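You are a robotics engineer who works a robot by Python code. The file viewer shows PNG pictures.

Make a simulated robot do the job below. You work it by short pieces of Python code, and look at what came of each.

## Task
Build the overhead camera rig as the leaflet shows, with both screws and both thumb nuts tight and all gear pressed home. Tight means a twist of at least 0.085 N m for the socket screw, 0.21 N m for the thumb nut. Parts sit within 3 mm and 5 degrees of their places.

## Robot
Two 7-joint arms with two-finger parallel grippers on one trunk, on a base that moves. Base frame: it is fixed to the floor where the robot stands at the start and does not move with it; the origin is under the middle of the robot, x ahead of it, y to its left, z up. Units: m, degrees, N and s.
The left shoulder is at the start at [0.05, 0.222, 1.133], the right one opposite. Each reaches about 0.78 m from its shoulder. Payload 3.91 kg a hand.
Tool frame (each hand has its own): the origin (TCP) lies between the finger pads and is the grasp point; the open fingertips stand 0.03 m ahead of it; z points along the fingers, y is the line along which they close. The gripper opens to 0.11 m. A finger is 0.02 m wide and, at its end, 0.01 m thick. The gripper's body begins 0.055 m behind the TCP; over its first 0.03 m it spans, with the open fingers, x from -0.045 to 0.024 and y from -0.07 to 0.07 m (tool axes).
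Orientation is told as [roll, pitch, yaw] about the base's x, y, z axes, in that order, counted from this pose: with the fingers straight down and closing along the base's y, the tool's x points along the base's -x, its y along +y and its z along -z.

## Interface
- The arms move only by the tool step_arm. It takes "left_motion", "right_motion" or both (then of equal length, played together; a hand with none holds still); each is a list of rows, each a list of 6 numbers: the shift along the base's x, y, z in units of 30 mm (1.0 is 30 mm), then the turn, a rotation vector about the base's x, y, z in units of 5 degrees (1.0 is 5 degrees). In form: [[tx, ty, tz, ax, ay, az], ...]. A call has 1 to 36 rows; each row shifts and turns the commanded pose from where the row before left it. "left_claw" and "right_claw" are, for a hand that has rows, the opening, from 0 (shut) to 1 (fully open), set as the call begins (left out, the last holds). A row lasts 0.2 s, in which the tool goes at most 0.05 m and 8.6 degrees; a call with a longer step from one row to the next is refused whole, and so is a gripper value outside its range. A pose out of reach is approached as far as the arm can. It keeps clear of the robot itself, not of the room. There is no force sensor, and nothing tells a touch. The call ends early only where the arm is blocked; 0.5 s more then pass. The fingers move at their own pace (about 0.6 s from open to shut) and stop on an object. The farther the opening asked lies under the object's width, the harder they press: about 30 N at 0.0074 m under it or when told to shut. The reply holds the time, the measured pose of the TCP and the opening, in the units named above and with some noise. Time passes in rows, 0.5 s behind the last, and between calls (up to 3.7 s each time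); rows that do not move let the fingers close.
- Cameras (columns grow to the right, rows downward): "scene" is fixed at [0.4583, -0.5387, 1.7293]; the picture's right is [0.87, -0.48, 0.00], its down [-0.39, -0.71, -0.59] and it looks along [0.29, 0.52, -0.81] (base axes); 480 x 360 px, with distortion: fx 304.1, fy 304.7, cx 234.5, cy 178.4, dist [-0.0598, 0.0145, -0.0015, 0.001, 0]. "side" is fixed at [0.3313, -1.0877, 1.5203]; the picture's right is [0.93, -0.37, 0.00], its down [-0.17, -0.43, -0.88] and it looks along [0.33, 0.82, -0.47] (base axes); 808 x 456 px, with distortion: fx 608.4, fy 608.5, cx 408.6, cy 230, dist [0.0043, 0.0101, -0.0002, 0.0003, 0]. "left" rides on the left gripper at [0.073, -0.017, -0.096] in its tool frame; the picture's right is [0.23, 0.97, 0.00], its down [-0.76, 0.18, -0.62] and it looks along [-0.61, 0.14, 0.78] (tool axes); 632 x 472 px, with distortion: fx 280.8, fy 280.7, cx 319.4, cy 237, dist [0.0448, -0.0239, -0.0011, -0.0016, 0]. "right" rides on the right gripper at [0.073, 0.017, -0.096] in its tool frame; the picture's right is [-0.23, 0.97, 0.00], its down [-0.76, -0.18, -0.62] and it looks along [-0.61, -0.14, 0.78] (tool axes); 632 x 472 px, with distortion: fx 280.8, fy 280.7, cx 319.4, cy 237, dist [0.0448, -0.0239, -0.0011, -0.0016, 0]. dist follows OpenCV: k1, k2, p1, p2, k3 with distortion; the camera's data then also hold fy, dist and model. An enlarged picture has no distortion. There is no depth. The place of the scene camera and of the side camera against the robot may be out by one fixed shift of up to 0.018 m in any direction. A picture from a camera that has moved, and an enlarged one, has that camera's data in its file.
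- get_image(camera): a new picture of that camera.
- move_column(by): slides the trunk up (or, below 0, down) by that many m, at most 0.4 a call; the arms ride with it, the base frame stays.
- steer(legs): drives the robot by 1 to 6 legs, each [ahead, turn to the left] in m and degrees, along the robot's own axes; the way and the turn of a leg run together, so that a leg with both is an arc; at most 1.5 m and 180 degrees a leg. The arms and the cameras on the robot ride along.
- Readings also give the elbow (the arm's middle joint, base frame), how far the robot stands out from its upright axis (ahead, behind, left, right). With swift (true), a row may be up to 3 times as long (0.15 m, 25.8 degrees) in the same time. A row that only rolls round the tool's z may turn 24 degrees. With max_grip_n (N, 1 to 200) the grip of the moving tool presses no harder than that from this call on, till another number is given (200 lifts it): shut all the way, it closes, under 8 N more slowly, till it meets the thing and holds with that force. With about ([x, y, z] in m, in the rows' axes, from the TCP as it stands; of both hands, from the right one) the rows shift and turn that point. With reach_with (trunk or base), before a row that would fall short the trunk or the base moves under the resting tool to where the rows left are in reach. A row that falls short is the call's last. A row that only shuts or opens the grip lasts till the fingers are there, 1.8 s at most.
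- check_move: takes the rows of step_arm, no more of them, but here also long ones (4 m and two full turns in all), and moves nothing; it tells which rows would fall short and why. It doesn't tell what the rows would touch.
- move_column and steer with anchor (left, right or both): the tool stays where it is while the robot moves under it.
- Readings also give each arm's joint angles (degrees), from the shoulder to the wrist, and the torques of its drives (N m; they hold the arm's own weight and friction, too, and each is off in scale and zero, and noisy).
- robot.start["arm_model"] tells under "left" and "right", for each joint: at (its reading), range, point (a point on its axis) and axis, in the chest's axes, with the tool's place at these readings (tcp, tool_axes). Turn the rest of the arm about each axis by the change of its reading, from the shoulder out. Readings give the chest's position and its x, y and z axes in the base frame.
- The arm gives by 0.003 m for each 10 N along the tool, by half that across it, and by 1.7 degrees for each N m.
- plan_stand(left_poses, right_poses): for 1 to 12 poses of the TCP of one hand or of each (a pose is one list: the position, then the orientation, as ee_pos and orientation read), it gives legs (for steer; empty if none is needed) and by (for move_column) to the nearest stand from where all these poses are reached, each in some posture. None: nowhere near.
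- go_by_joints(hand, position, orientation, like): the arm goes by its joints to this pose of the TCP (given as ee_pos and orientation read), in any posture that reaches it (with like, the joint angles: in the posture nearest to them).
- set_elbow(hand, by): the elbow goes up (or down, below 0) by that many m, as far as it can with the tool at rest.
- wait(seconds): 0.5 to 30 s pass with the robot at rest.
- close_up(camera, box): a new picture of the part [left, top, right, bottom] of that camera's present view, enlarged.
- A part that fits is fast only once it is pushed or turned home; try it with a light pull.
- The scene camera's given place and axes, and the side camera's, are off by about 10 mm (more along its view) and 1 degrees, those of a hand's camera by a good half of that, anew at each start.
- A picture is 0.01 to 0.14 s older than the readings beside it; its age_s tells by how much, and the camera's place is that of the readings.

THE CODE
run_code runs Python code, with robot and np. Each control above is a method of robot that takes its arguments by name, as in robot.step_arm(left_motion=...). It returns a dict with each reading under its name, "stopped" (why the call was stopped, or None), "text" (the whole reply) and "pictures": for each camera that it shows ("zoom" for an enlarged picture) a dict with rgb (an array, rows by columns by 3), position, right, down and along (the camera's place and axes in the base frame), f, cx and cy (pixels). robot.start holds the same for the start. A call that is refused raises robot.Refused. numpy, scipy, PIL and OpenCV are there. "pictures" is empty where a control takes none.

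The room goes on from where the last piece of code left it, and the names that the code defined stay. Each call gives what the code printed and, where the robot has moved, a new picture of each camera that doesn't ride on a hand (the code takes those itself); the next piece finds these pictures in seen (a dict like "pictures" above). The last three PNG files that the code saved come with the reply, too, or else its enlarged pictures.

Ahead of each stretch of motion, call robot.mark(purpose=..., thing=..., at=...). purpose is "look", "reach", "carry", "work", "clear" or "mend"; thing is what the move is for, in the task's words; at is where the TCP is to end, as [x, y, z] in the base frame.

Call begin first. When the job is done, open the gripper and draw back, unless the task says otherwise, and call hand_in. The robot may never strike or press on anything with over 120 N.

Request:
begin()

```text
The code runs in /workdir/runs/start0.
t: 0.0
left_ee_pos: [0.3801, 0.4411, 1.0779]
left_orientation: [0.1, -0.1, 0.0]
left_opening: 0.1098
left_joint angles: [-11.4, 115.5, 15.9, 97.1, 115.1, -90.0, 13.2]
left_joint torques: [7.08, 8.69, 4.8, -2.04, 0.01, -0.01, 0.0]
left_elbow: [0.0965, 0.4885, 1.2577]
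right_ee_pos: [0.3413, 0.0044, 1.0903]
right_orientation: [0.1, 0.0, 0.1]
right_opening: 0.11
right_joint angles: [99.7, 12.8, -71.8, 102.7, -75.7, 107.4, -86.4]
right_joint torques: [12.55, 0.6, 4.79, -1.21, 0.07, -0.09, -0.09]
right_elbow: [0.3409, -0.2688, 1.1899]
trunk travel left (down, up): [-0.375, 0.107]
robot x, y, heading: [0.0021, 0.0012, 0.2]
stands out: [0.425, 0.293, 0.555, 0.327]
chest position: [-0.0004, -0.0003, 1.1328]
chest axes: [[1.0, 0.0, 0.0], [0.0, 1.0, 0.0], [0.0, 0.0, 1.0]]
at 0 s; pictures: scene, side
```

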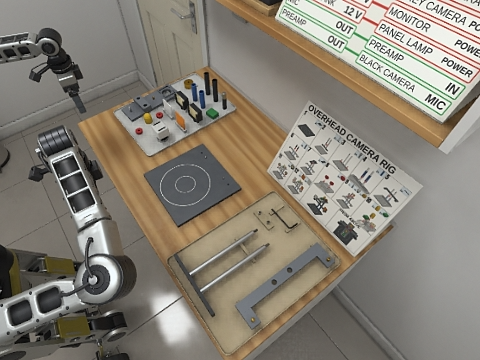

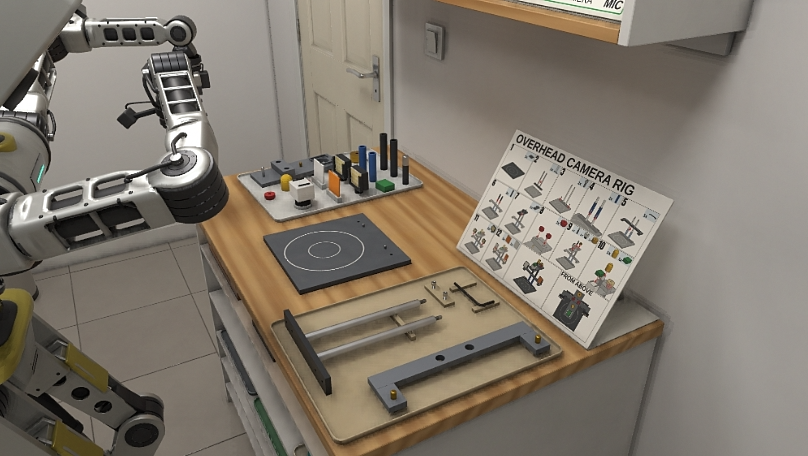

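```python
from PIL import Image
import os
print(os.getcwd())
print(robot.start.keys())
print(robot.start['arm_model'])
def save(p,name):
    Image.fromarray(p['rgb']).save(name)
def cu(cam,box,name=None):
    r=robot.close_up(camera=cam,box=box)
    p=r['pictures']['zoom']
    if name: save(p,name)
    return p
p=cu('side',[450,120,690,360],'leaf.png'); print(p['rgb'].shape,{k:v for k,v in p.items() if k!='rgb'})
p=cu('scene',[260,95,430,265],'leaf2.png'); print(p['rgb'].shape)
p=cu('side',[230,120,430,230],'tray.png'); print(p['rgb'].shape)
```

```text
/workdir/runs/start0
dict_keys(['stopped', 'text', 't', 'left_ee_pos', 'left_orientation', 'left_opening', 'left_joint angles', 'left_joint torques', 'left_elbow', 'right_ee_pos', 'right_orientation', 'right_opening', 'right_joint angles', 'right_joint torques', 'right_elbow', 'trunk travel left (down, up)', 'robot x, y, heading', 'stands out', 'chest position', 'chest axes', 'pictures', 'arm_model'])
{'left': {'at': [-11.44, 115.47, 15.95, 97.1, 115.12, -90.0, 13.23], 'range': [[-66.0, 170.0], [-23.0, 147.0], [-147.0, 147.0], [2.0, 144.0], [-164.0, 164.0], [-115.0, 115.0], [-172.0, 172.0]], 'point': [[0.05, 0.1578, 0.0], [0.05, 0.2222, 0.0], [0.0576, 0.3028, 0.0376], [0.0952, 0.4886, 0.1265], [0.1891, 0.4851, 0.135], [0.3797, 0.4403, 0.135], [0.3797, 0.4403, 0.08]], 'axis': [[0.0, -1.0, 0.0], [0.9801, 0.0, -0.1983], [-0.0853, -0.9028, -0.4215], [0.0972, 0.4135, -0.9053], [-0.9735, 0.2288, 0.0], [-0.2288, -0.9735, -0.0002], [0.0, -0.0002, 1.0]], 'slides': [False, False, False, False, False, False, False], 'tcp': [0.3797, 0.4403, -0.055], 'tool_axes': [[-1.0, -0.0001, 0.0], [-0.0001, 1.0, 0.0002], [0.0, 0.0002, -1.0]]}, 'right': {'at': [99.71, 12.84, -71.77, 102.73, -75.68, 107.35, -86.35], 'range': [[-66.0, 170.0], [-23.0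, 147.0], [-147.0, 147.0], [2.0, 144.0], [-164.0, 164.0], [-115.0, 115.0], [-172.0, 172.0]], 'point': [[0.05, -0.1578, 0.0], [0.05, -0.2222, 0.0], [0.1358, -0.2421, 0.0147], [0.3391, -0.2699, 0.0558], [0.353, -0.1824, 0.0881], [0.3412, 0.0041, 0.1468], [0.3412, 0.0042, 0.0918]], 'axis': [[0.0, -1.0, 0.0], [0.1687, 0.0, -0.9857], [0.961, -0.2223, 0.1645], [-0.2288, -0.305, 0.9245], [-0.0602, 0.9523, 0.2993], [-0.998, -0.063, -0.0003], [0.0002, 0.0011, -1.0]], 'slides': [False, False, False, False, False, False, False], 'tcp': [0.3412, 0.0043, -0.0432], 'tool_axes': [[-1.0, 0.0006, -0.0002], [0.0006, 1.0, 0.0011], [0.0002, 0.0011, -1.0]]}}
(455, 808, 3) {'position': array([ 0.3313, -1.0877,  1.5203]), 'right': array([ 0.9278, -0.373 ,  0.    ]), 'down': array([-0.1744, -0.4337, -0.8841]), 'along': array([ 0.3298,  0.8202, -0.4674]), 'f': 1154.4, 'cx': 98.2, 'cy': 208.6, 'age_s': 0.12}
(358, 480, 3)
(455, 808, 3)
at 0 s; pictures: leaf.png, leaf2.png, tray.png
```

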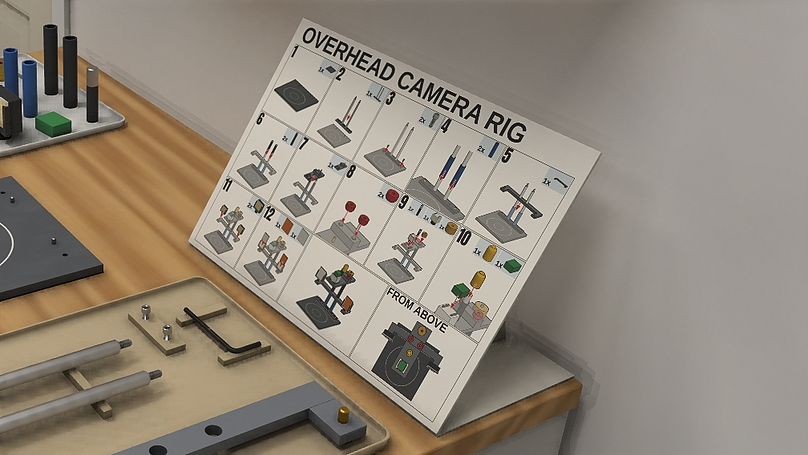

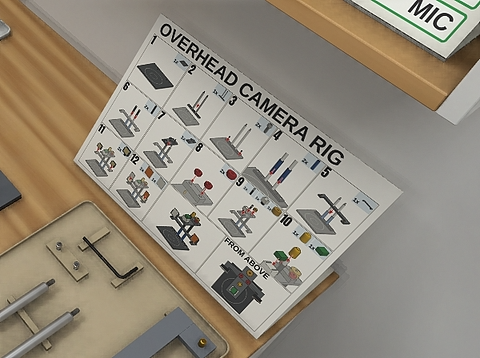

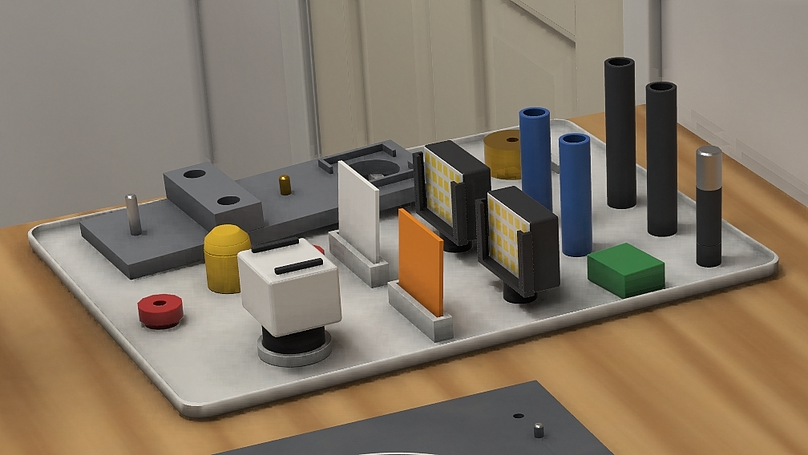

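```python
import cv2
def rect_leaf(cam, boxes):
    pass
def mosaic(cam,x0,y0,x1,y1):
    pass
p=cu('side',[490,150,590,206],'a.png'); print(p['f'])
p=cu('side',[550,170,660,250],'b.png'); print(p['f'])
p=cu('side',[465,175,565,250],'c.png'); print(p['f'])
```

```text
4920.6
3464.5
3693.0
at 0 s; pictures: a.png, b.png, c.png
```

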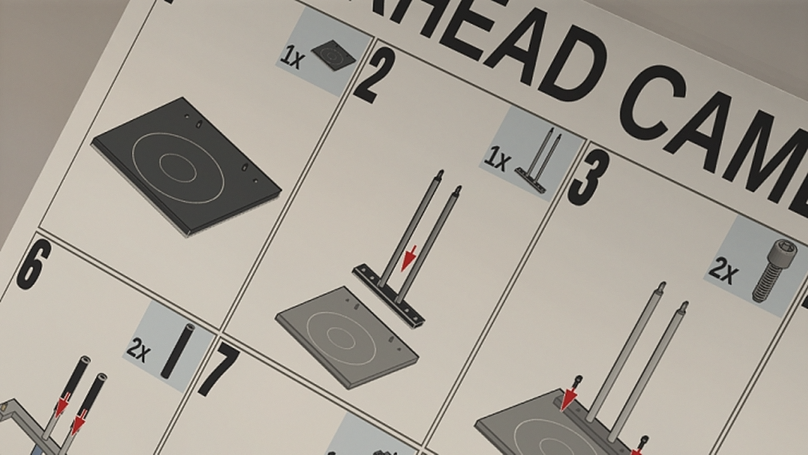

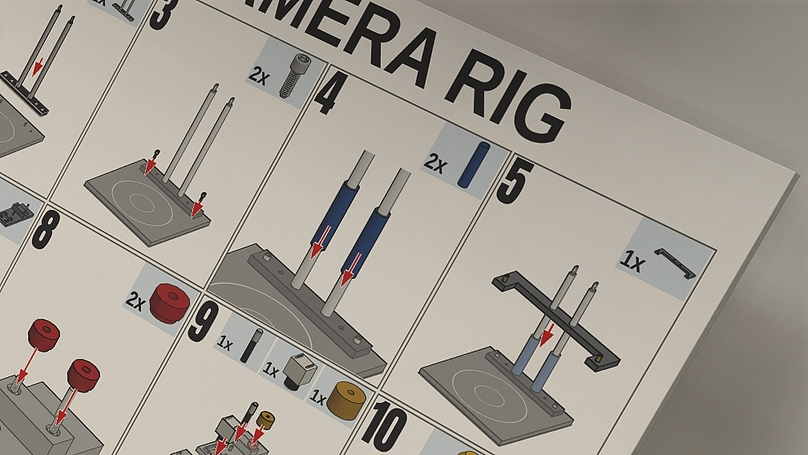

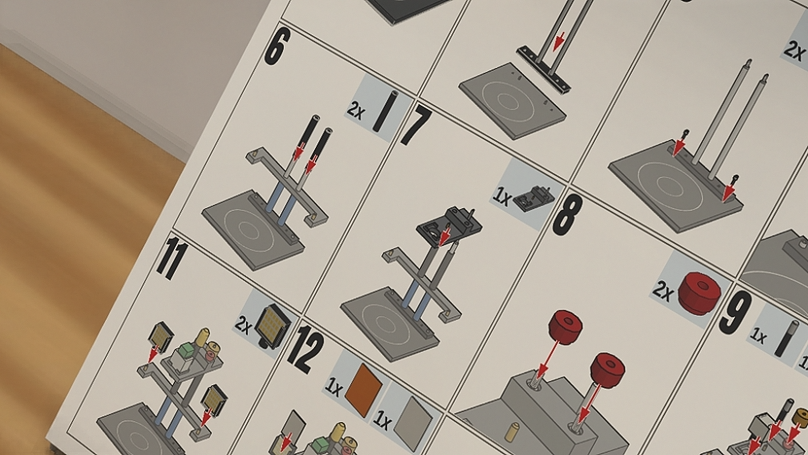

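```python
def Kof(p):
    return np.array([[p['f'],0,p['cx']],[0,p['f'],p['cy']],[0,0,1.]])
def Rof(p):
    return np.array([p['right'],p['down'],p['along']])
p0=cu('side',[450,120,690,360])
Wd,Hd=3000,2160
src=np.float32([[303,18],[601,152],[440,434],[189,243]])
H0=cv2.getPerspectiveTransform(np.float32([[0,0],[Wd,0],[Wd,Hd],[0,Hd]]),src)
acc=np.zeros((Hd,Wd,3),np.float32);wsum=np.zeros((Hd,Wd),np.float32)
for y in range(120,350,55):
    for x in range(450,680,100):
        p=cu('side',[x,y,x+128,y+72])
        H=Kof(p)@Rof(p)@np.linalg.inv(Rof(p0))@np.linalg.inv(Kof(p0))@H0
        im=cv2.warpPerspective(p['rgb'].astype(np.float32),H,(Wd,Hd),flags=cv2.INTER_CUBIC|cv2.WARP_INVERSE_MAP)
        h,w=p['rgb'].shape[:2]
        m=np.minimum.outer(np.minimum(np.arange(h),np.arange(h)[::-1]),np.minimum(np.arange(w),np.arange(w)[::-1])).astype(np.float32)
        m=np.clip(m-3,0,None)**3
        mm=cv2.warpPerspective(m,H,(Wd,Hd),flags=cv2.INTER_LINEAR|cv2.WARP_INVERSE_MAP)
        acc+=im*mm[...,None];wsum+=mm
leaf=np.clip(acc/np.maximum(wsum,1e-6)[...,None]*1.25,0,255).astype(np.uint8)
Image.fromarray(leaf).resize((1500,1080),Image.LANCZOS).save('leaf_all.png')
```

```text
at 0 s; pictures: leaf_all.png
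```

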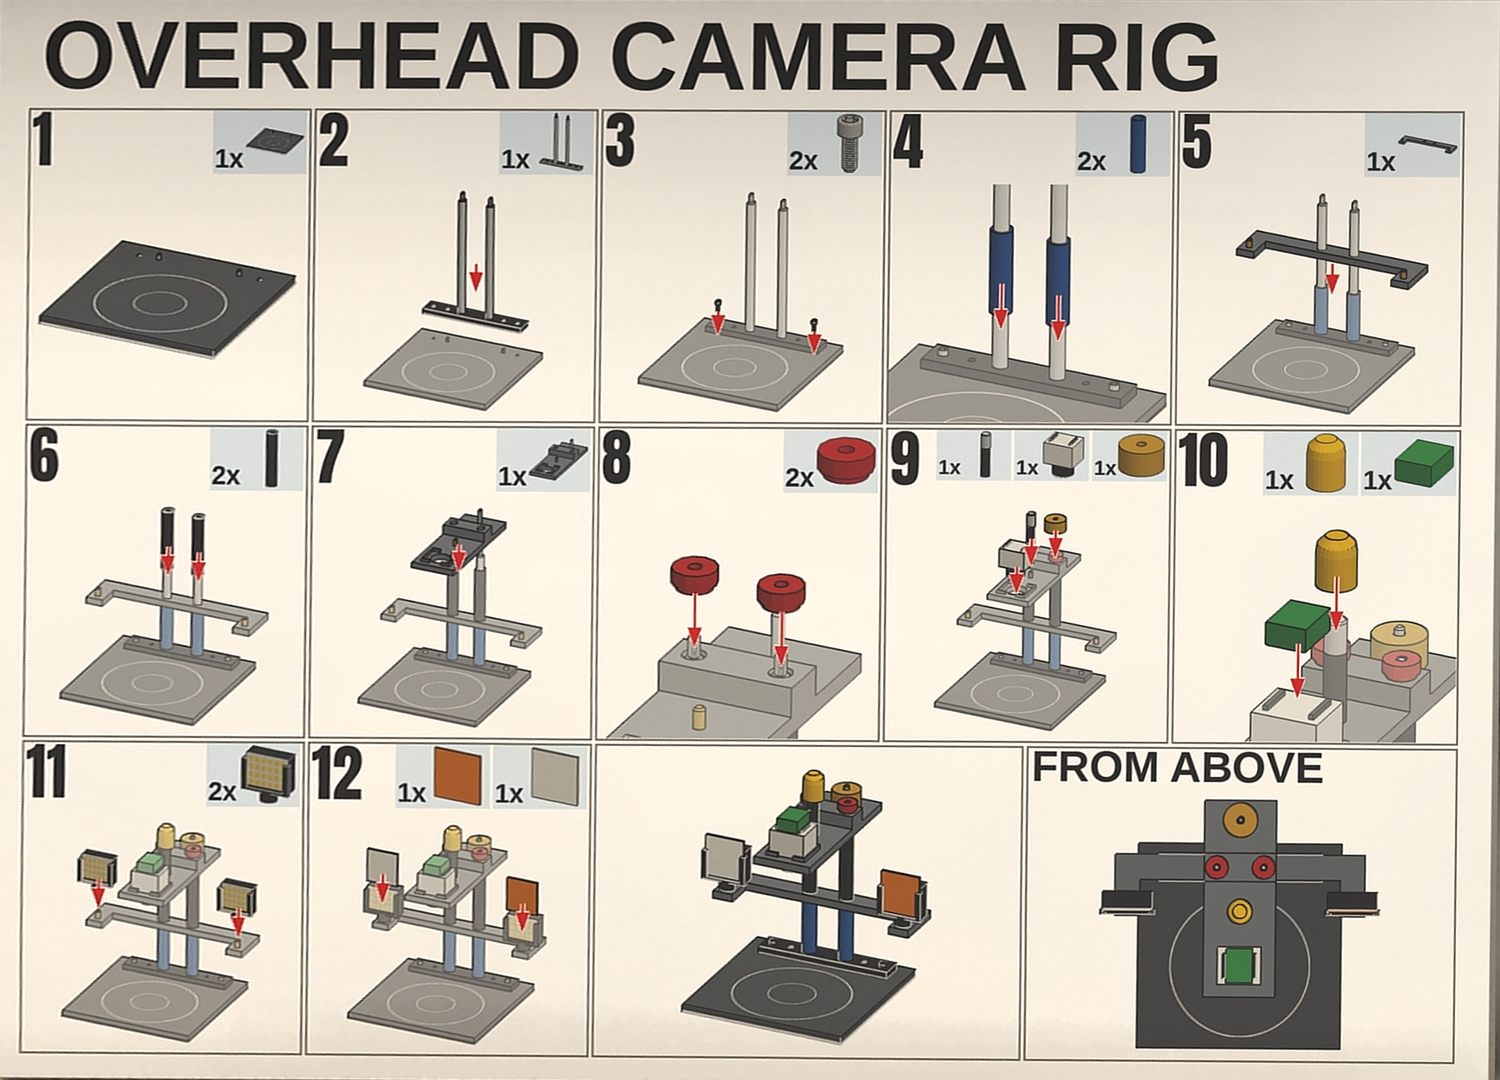

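```python
L=Image.fromarray(leaf)
L.crop((1750,850,2950,1500)).resize((1800,975),Image.LANCZOS).save('a.png')
L.crop((1180,1480,2950,2130)).save('b.png')
L.crop((30,1480,1200,2130)).resize((1755,975),Image.LANCZOS).save('c.png')
```

```text
at 0 s; pictures: a.png, b.png, c.png
```

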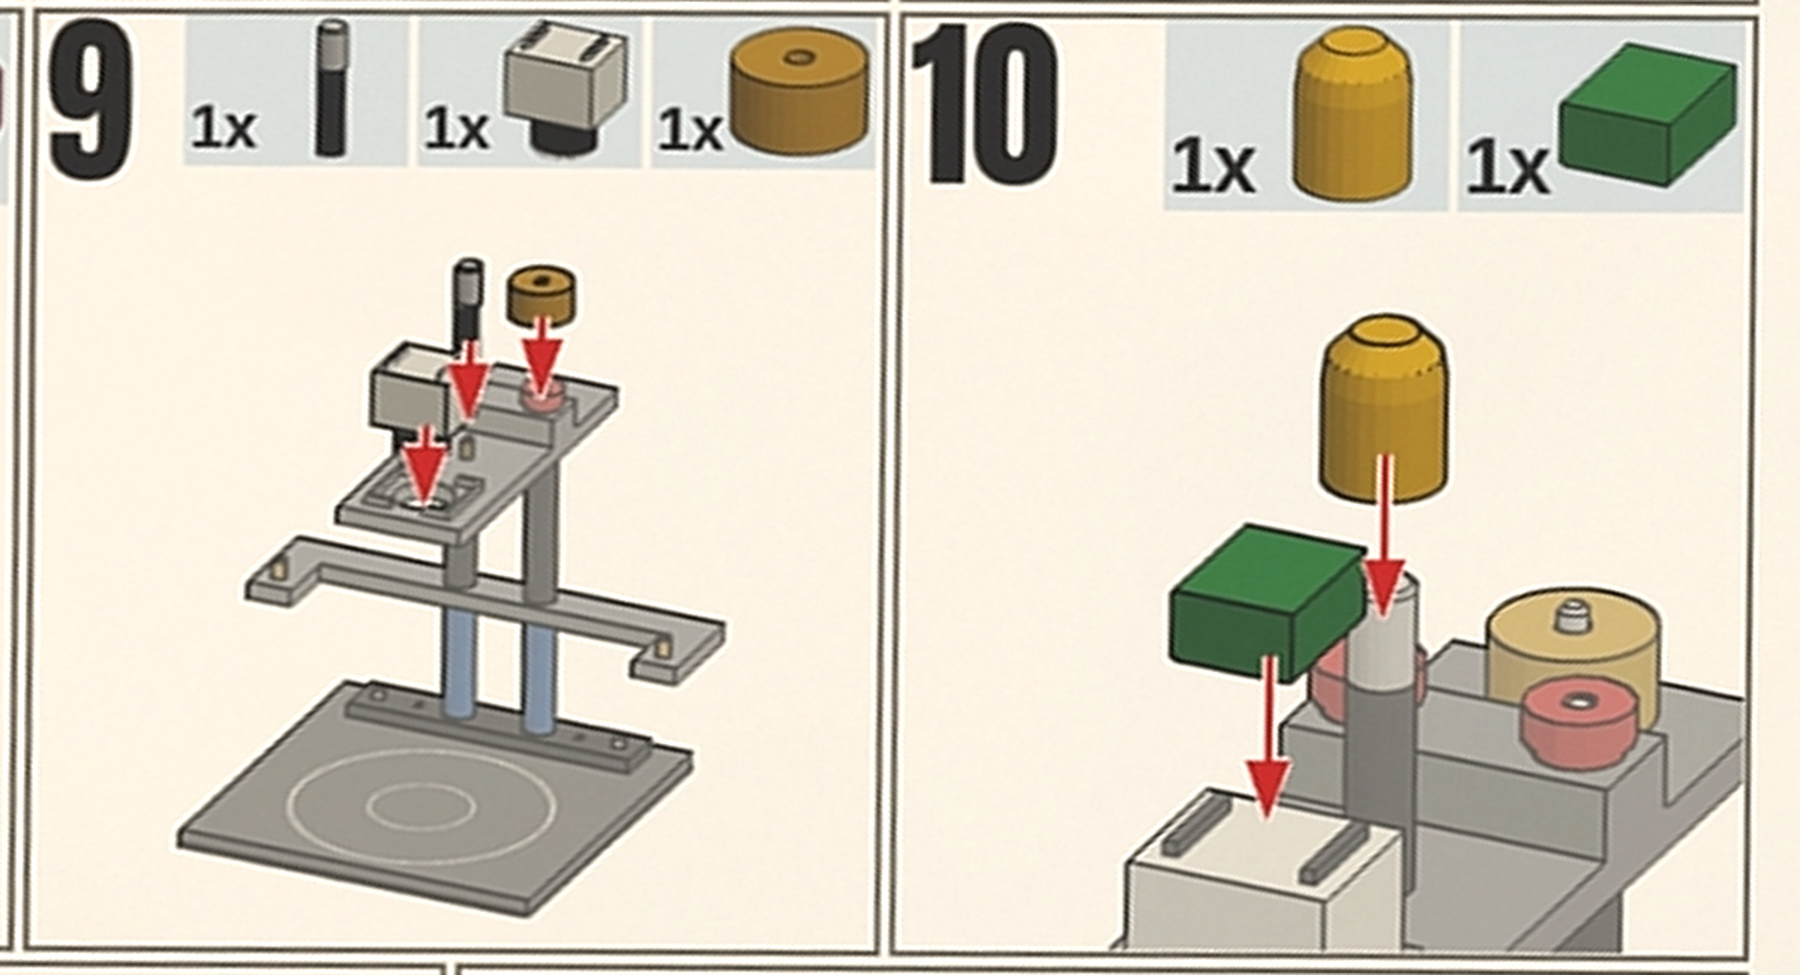

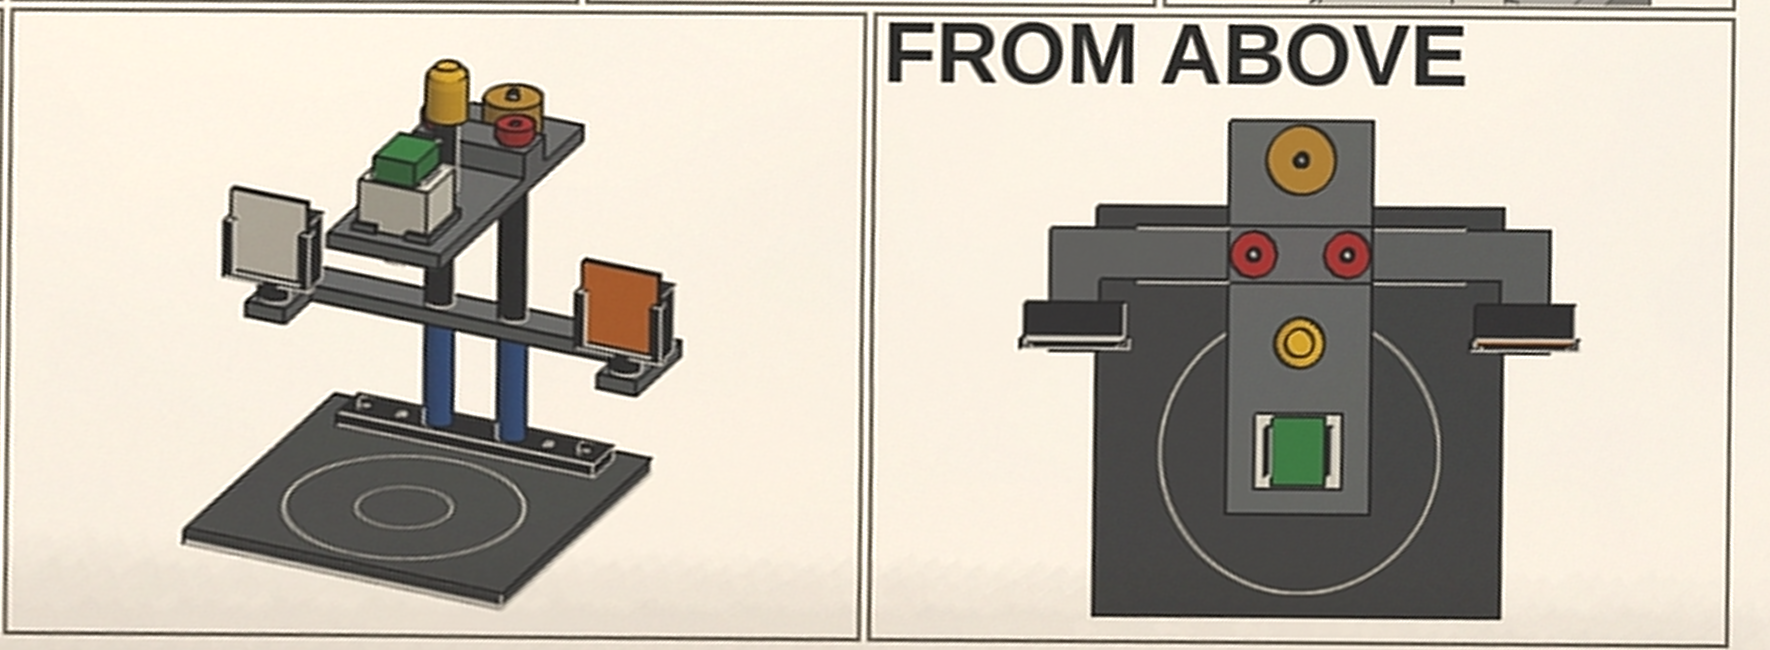

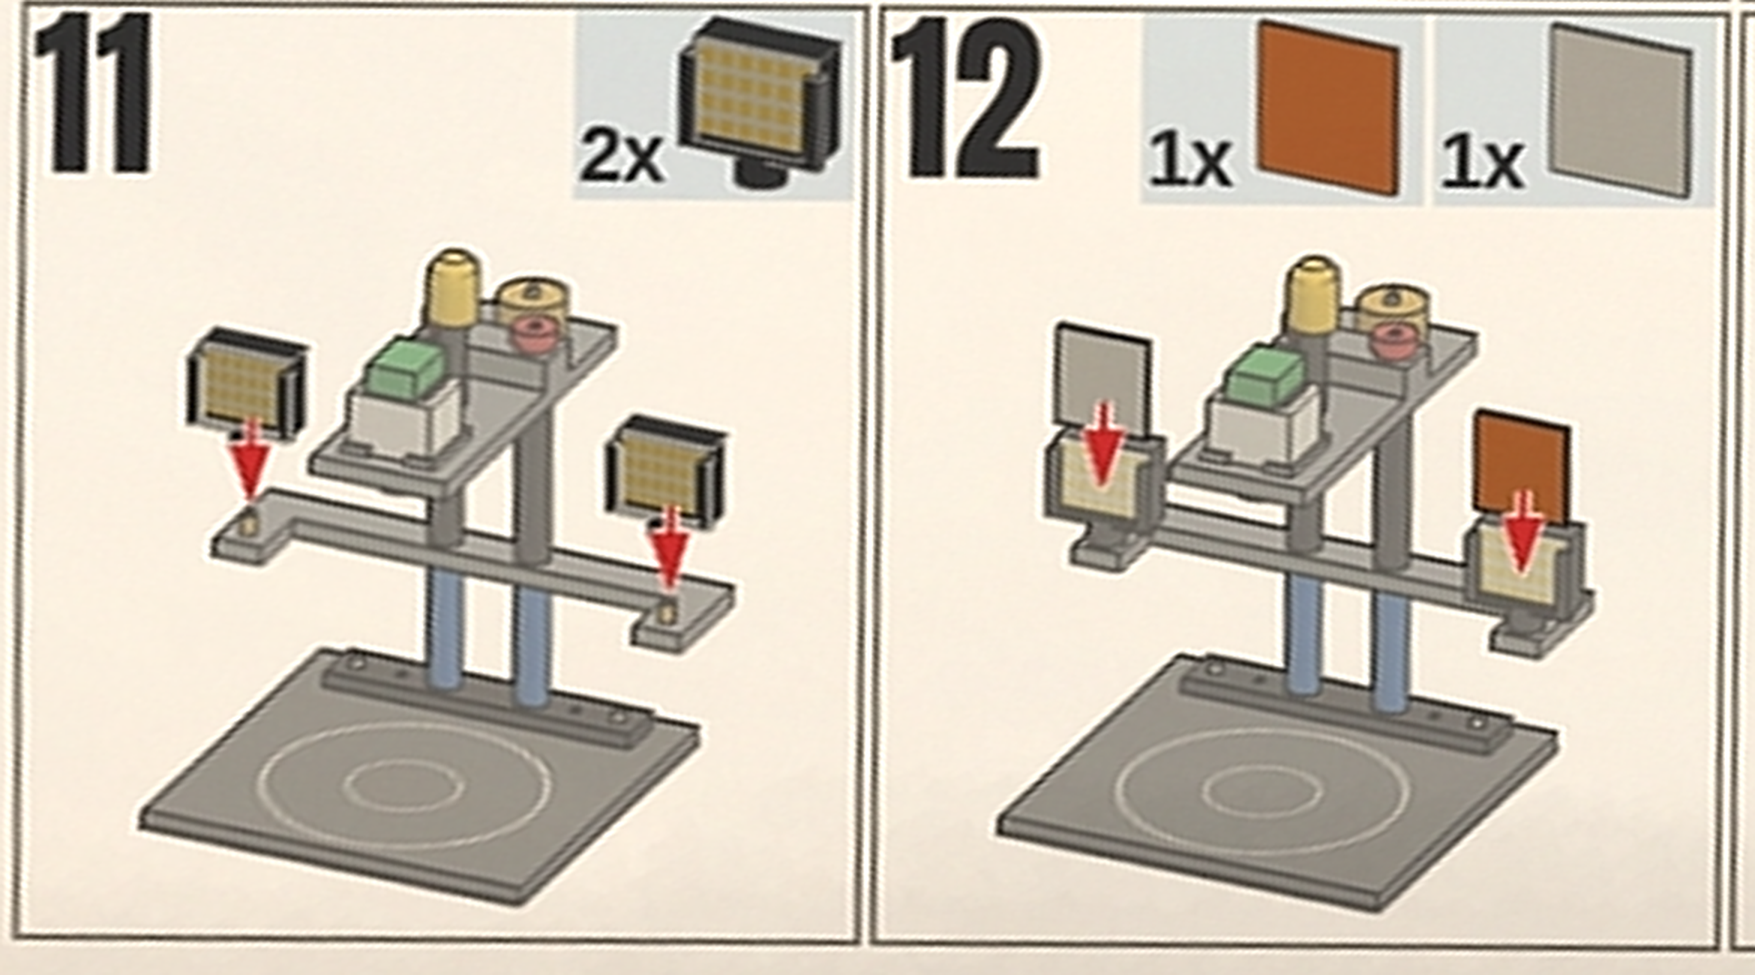

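```python
p=cu('side',[265,265,565,440],'a.png')
p=cu('side',[400,265,520,335],'b.png')
p=cu('side',[255,205,420,298],'c.png')
```

```text
at 0 s; pictures: a.png, b.png, c.png
```

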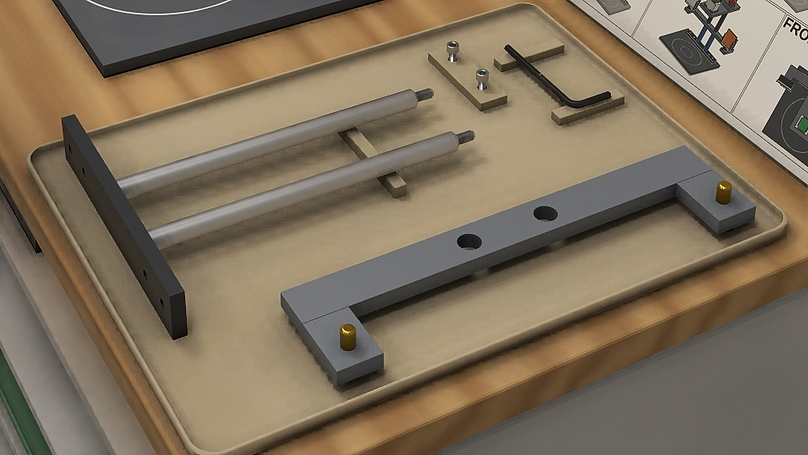

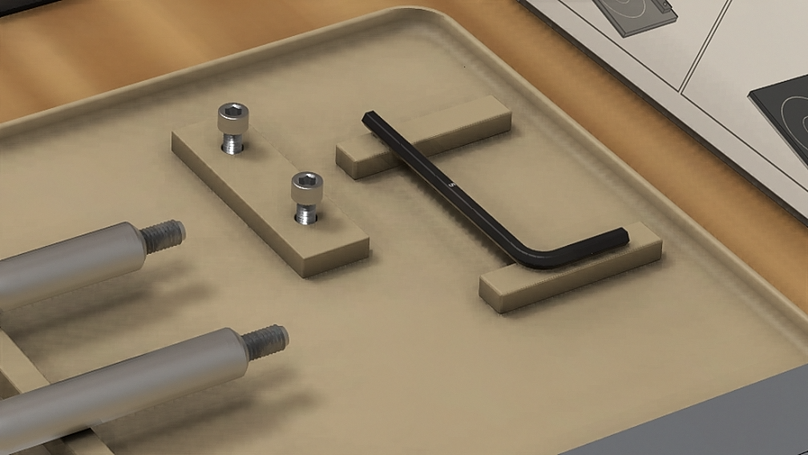

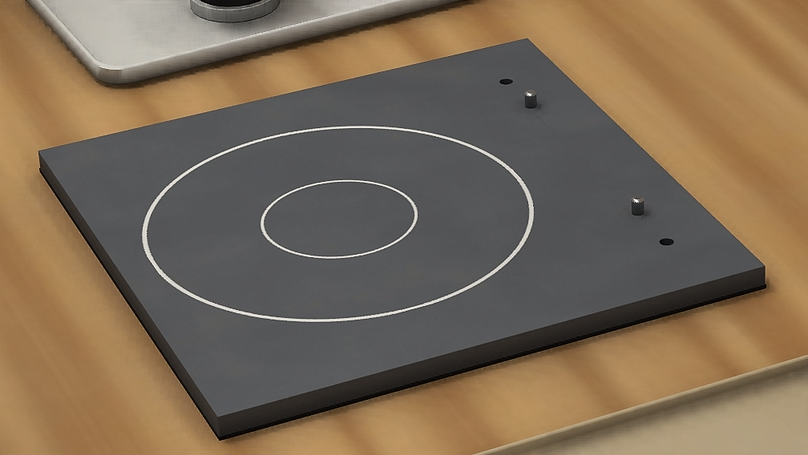

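```python
def gi(cam,name=None):
    r=robot.get_image(camera=cam)
    p=r['pictures'][cam]
    if name: save(p,name)
    return p
pl=gi('left','a.png');pr=gi('right','b.png')
for p in (pl,pr): print({k:v for k,v in p.items() if k!='rgb'})
p=cu('scene',[110,60,240,160],'c.png')
r=robot.get_image(camera='left'); print(r.keys()); print(r['text'])
```

```text
{'position': array([0.3061, 0.425 , 1.1737]), 'right': array([-2.274e-01,  9.738e-01, -7.000e-04]), 'down': array([0.7623, 0.1785, 0.6221]), 'along': array([ 0.6059,  0.1409, -0.7829]), 'f': 280.8, 'cx': 319.4, 'cy': 237.0, 'fy': 280.7, 'dist': array([ 0.0448, -0.0239, -0.0011, -0.0016,  0.    ]), 'model': 'radial', 'age_s': 0.101}
{'position': array([0.2688, 0.0214, 1.1847]), 'right': array([0.2277, 0.9737, 0.0017]), 'down': array([ 0.7614, -0.1791,  0.6231]), 'along': array([ 0.607 , -0.1406, -0.7822]), 'f': 280.8, 'cx': 319.4, 'cy': 237.0, 'fy': 280.7, 'dist': array([ 0.0448, -0.0239, -0.0011, -0.0016,  0.    ]), 'model': 'radial', 'age_s': 0.104}
dict_keys(['stopped', 'text', 'taken', 'pictures'])
taken
at 0 s; pictures: a.png, b.png, c.png
```

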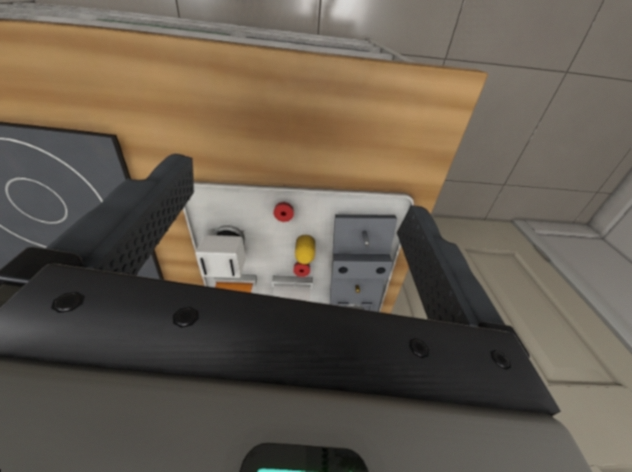

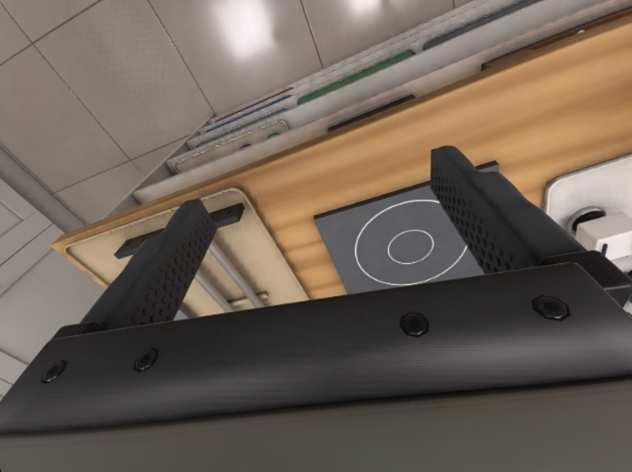

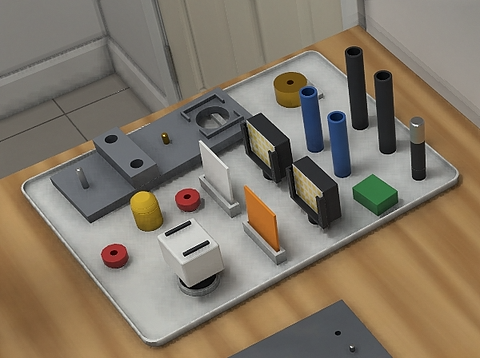

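```python
from scipy.spatial.transform import Rotation as Rot
from scipy.optimize import least_squares
from PIL import ImageDraw
import pickle, time
np.set_printoptions(precision=4,suppress=True,linewidth=160)
PICS={}
STATE=dict(robot.start)
R0=np.diag([-1.,1,-1])
def ori2R(o): return Rot.from_euler('xyz',o,degrees=True).as_matrix()@R0
def R2ori(R): return Rot.from_matrix(R@R0.T).as_euler('xyz',degrees=True)
def snap(cam,box=None,name=None,out=None):
    if box is None:
        p=robot.get_image(camera=cam)['pictures'][cam]
    else:
        p=robot.close_up(camera=cam,box=[int(round(b)) for b in box])['pictures']['zoom']
    p=dict(p); p['cam']=cam
    if name: PICS[name]=p
    if out: save(p,out)
    return p
def grid(p,out,scale=2,step=50,crop=None):
    im=Image.fromarray(p['rgb']); 
    w,h=im.size
    if crop is None: crop=(0,0,w,h)
    im=im.crop(crop).resize((int((crop[2]-crop[0])*scale),int((crop[3]-crop[1])*scale)),Image.BICUBIC)
    im.save(out)
for nm,cam,box in [('sc_plate','scene',[140,140,245,230]),('si_plate','side',[255,205,420,298]),('r_plate','right',[300,150,510,300])]:
    p=snap(cam,box,nm); grid(p,nm+'.png',scale=2 if cam!='scene' else 3); print(nm,p['rgb'].shape,{k:v for k,v in p.items() if k!='rgb'})
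```

```text
sc_plate (358, 480, 3) {'position': array([ 0.4583, -0.5387,  1.7293]), 'right': array([ 0.8748, -0.4845,  0.    ]), 'down': array([-0.3914, -0.7067, -0.5893]), 'along': array([ 0.2856,  0.5155, -0.8079]), 'f': 1204.5, 'cx': 407.9, 'cy': 152.5, 'age_s': 0.093, 'cam': 'scene'}
si_plate (455, 808, 3) {'position': array([ 0.3313, -1.0877,  1.5203]), 'right': array([ 0.9278, -0.373 ,  0.    ]), 'down': array([-0.1744, -0.4337, -0.8841]), 'along': array([ 0.3298,  0.8202, -0.4674]), 'f': 2978.9, 'cx': 752.0, 'cy': 122.3, 'age_s': 0.12, 'cam': 'side'}
r_plate (472, 632, 3) {'position': array([0.2688, 0.0214, 1.1847]), 'right': array([0.2277, 0.9737, 0.0017]), 'down': array([ 0.7614, -0.1791,  0.6231]), 'along': array([ 0.607 , -0.1406, -0.7822]), 'f': 854.6, 'cx': 58.9, 'cy': 272.1, 'age_s': 0.104, 'cam': 'right'}
at 0 s; pictures: sc_plate.png, si_plate.png, r_plate.png
```

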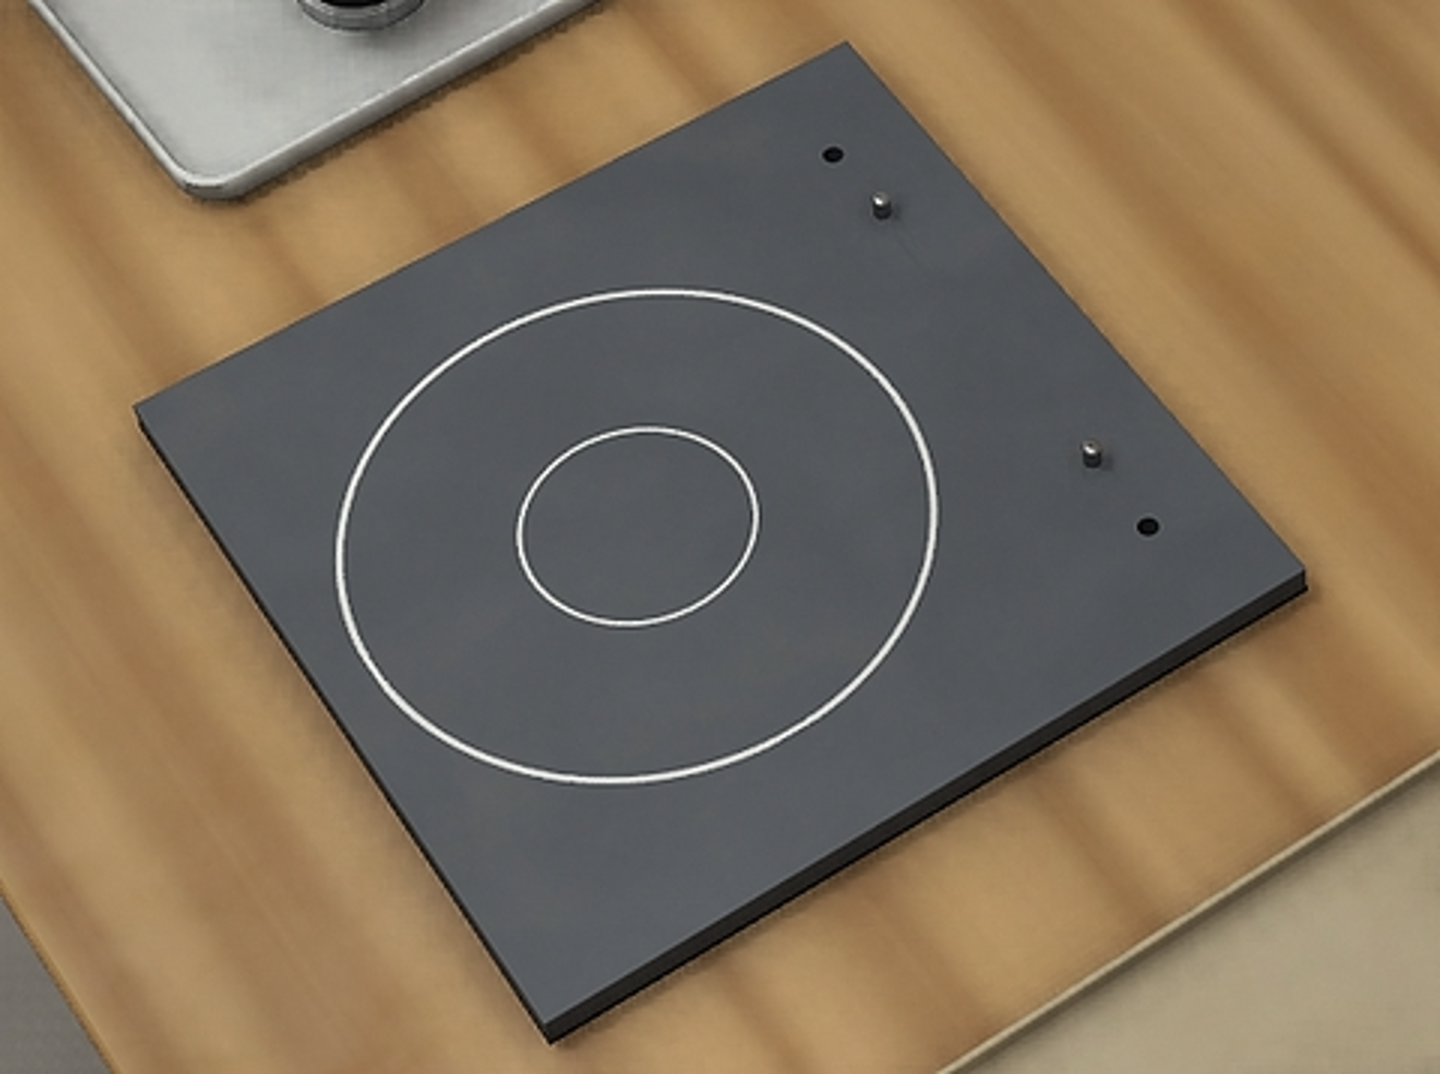

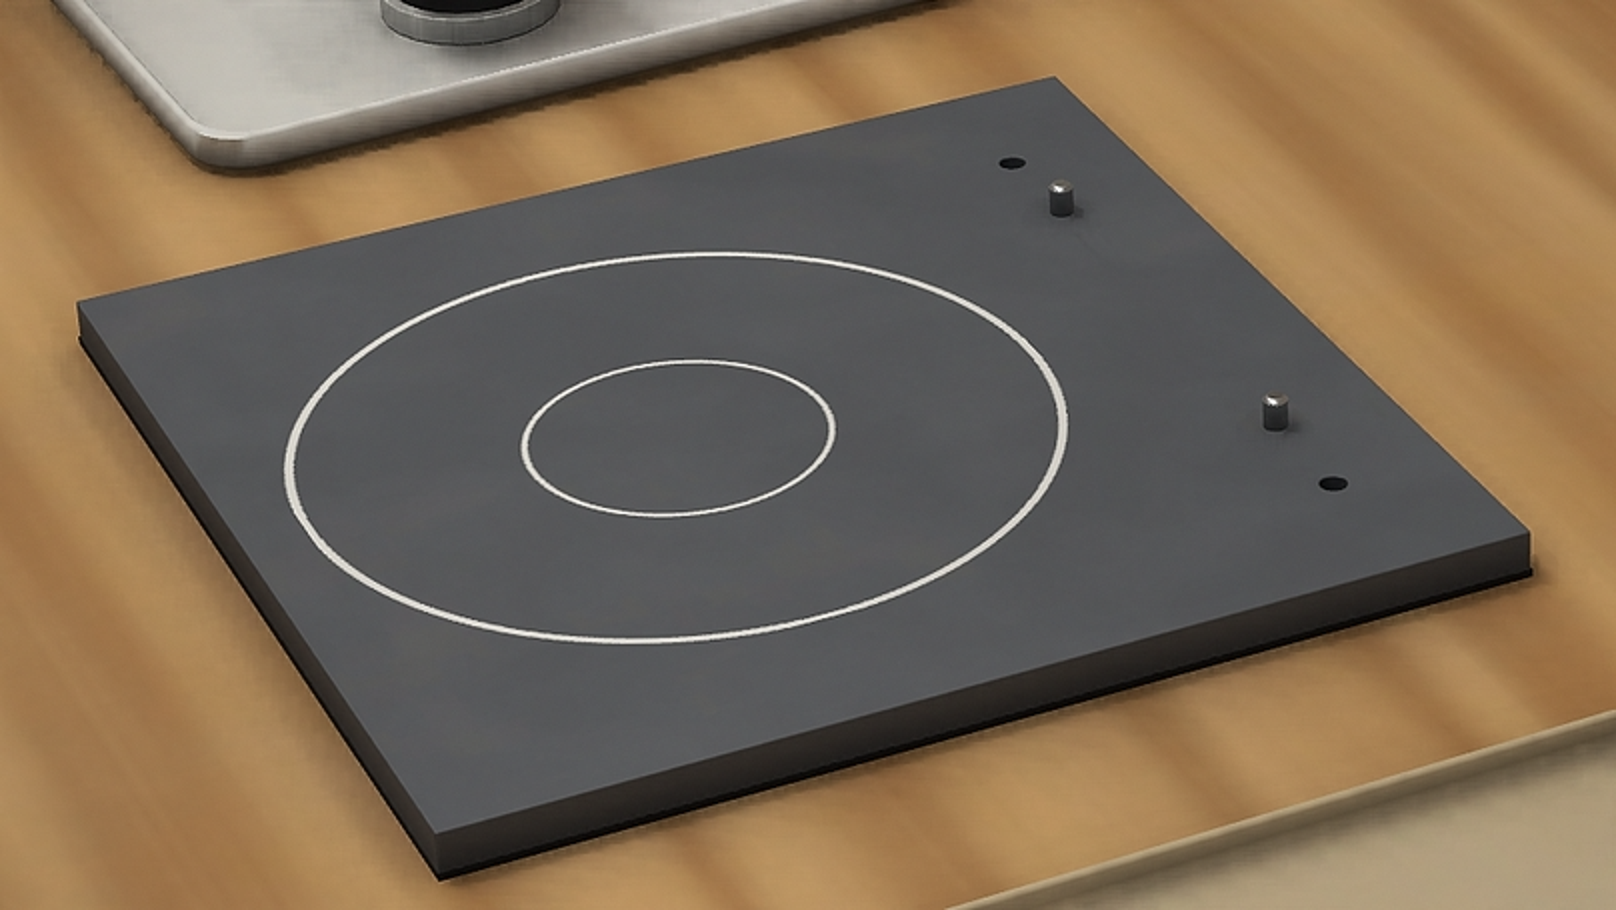

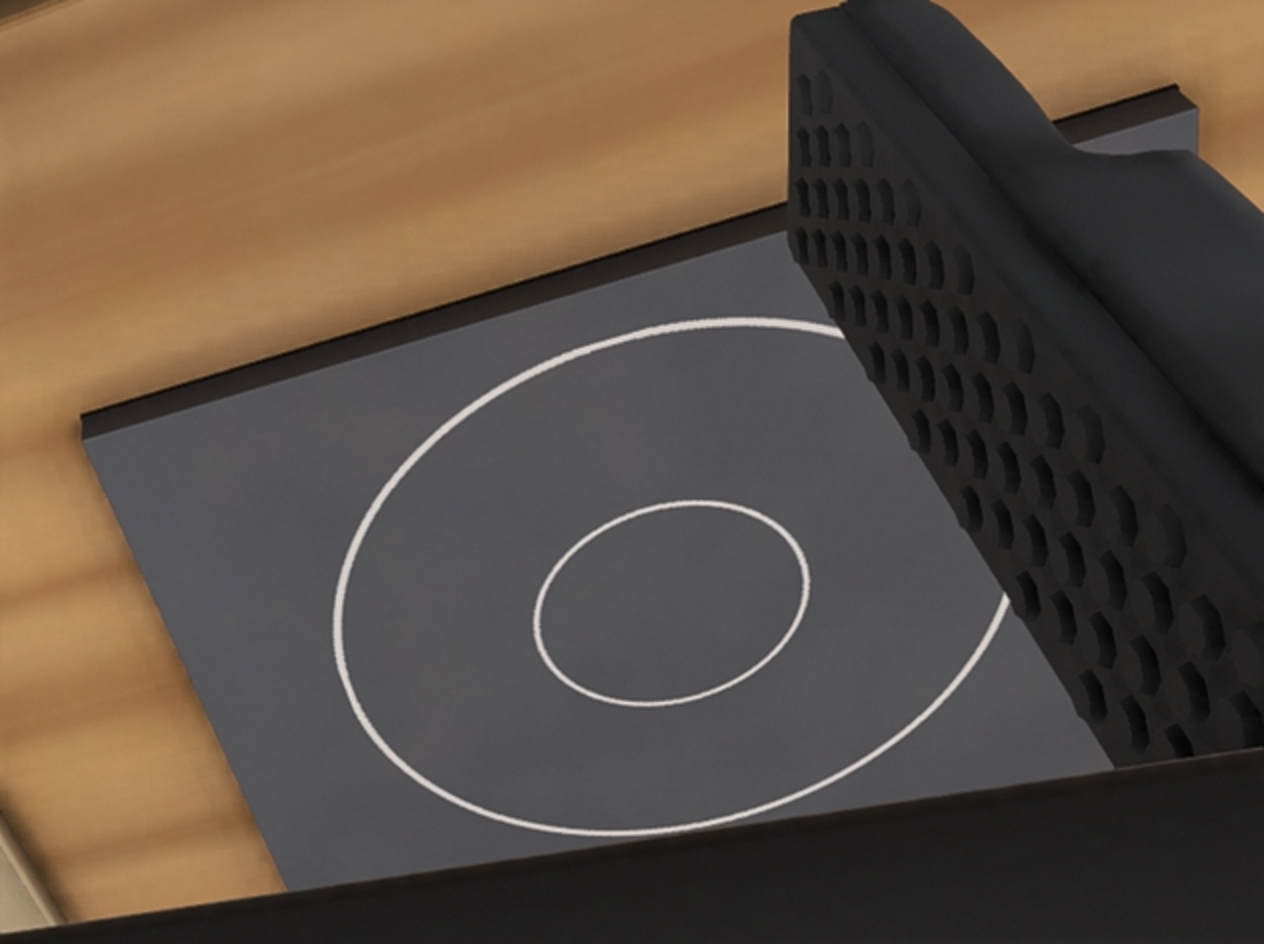

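```python
OBS=[]
def add(pic,scale,pts,off=(0,0)):
    global OBS
    for k,(x,y) in pts.items():
        OBS=[o for o in OBS if not(o[0]==pic and o[1]==k)]
        OBS.append((pic,k,x/scale+off[0]-0.5,y/scale+off[1]-0.5))
add('sc_plate',3,dict(pNL=(134,407),pFL=(847,41),pFR=(1304,569),pNR=(547,1024),hL=(833,155),hR=(1148,526.5),pinL=(881,198),pinR=(1092,446)))
add('si_plate',2,dict(pNL=(77,302),pFL=(1055,76),pFR=(1530,531),pNR=(436,833),hL=(1012.5,163),hR=(1333,483.5),pinL=(1061,184),pinR=(1275,398)))
add('r_plate',2,dict(pNR=(83,440),pNL=(1198,108)))
for nm,cam,box,s in [('sc_t1','scene',[112,75,192,135],3),('si_t1','side',[235,145,365,218],2),('l_t1','left',[185,185,405,310],2)]:
    p=snap(cam,box,nm); grid(p,nm+'.png',scale=s)
```

```text
at 0 s; pictures: sc_t1.png, si_t1.png, l_t1.png
```

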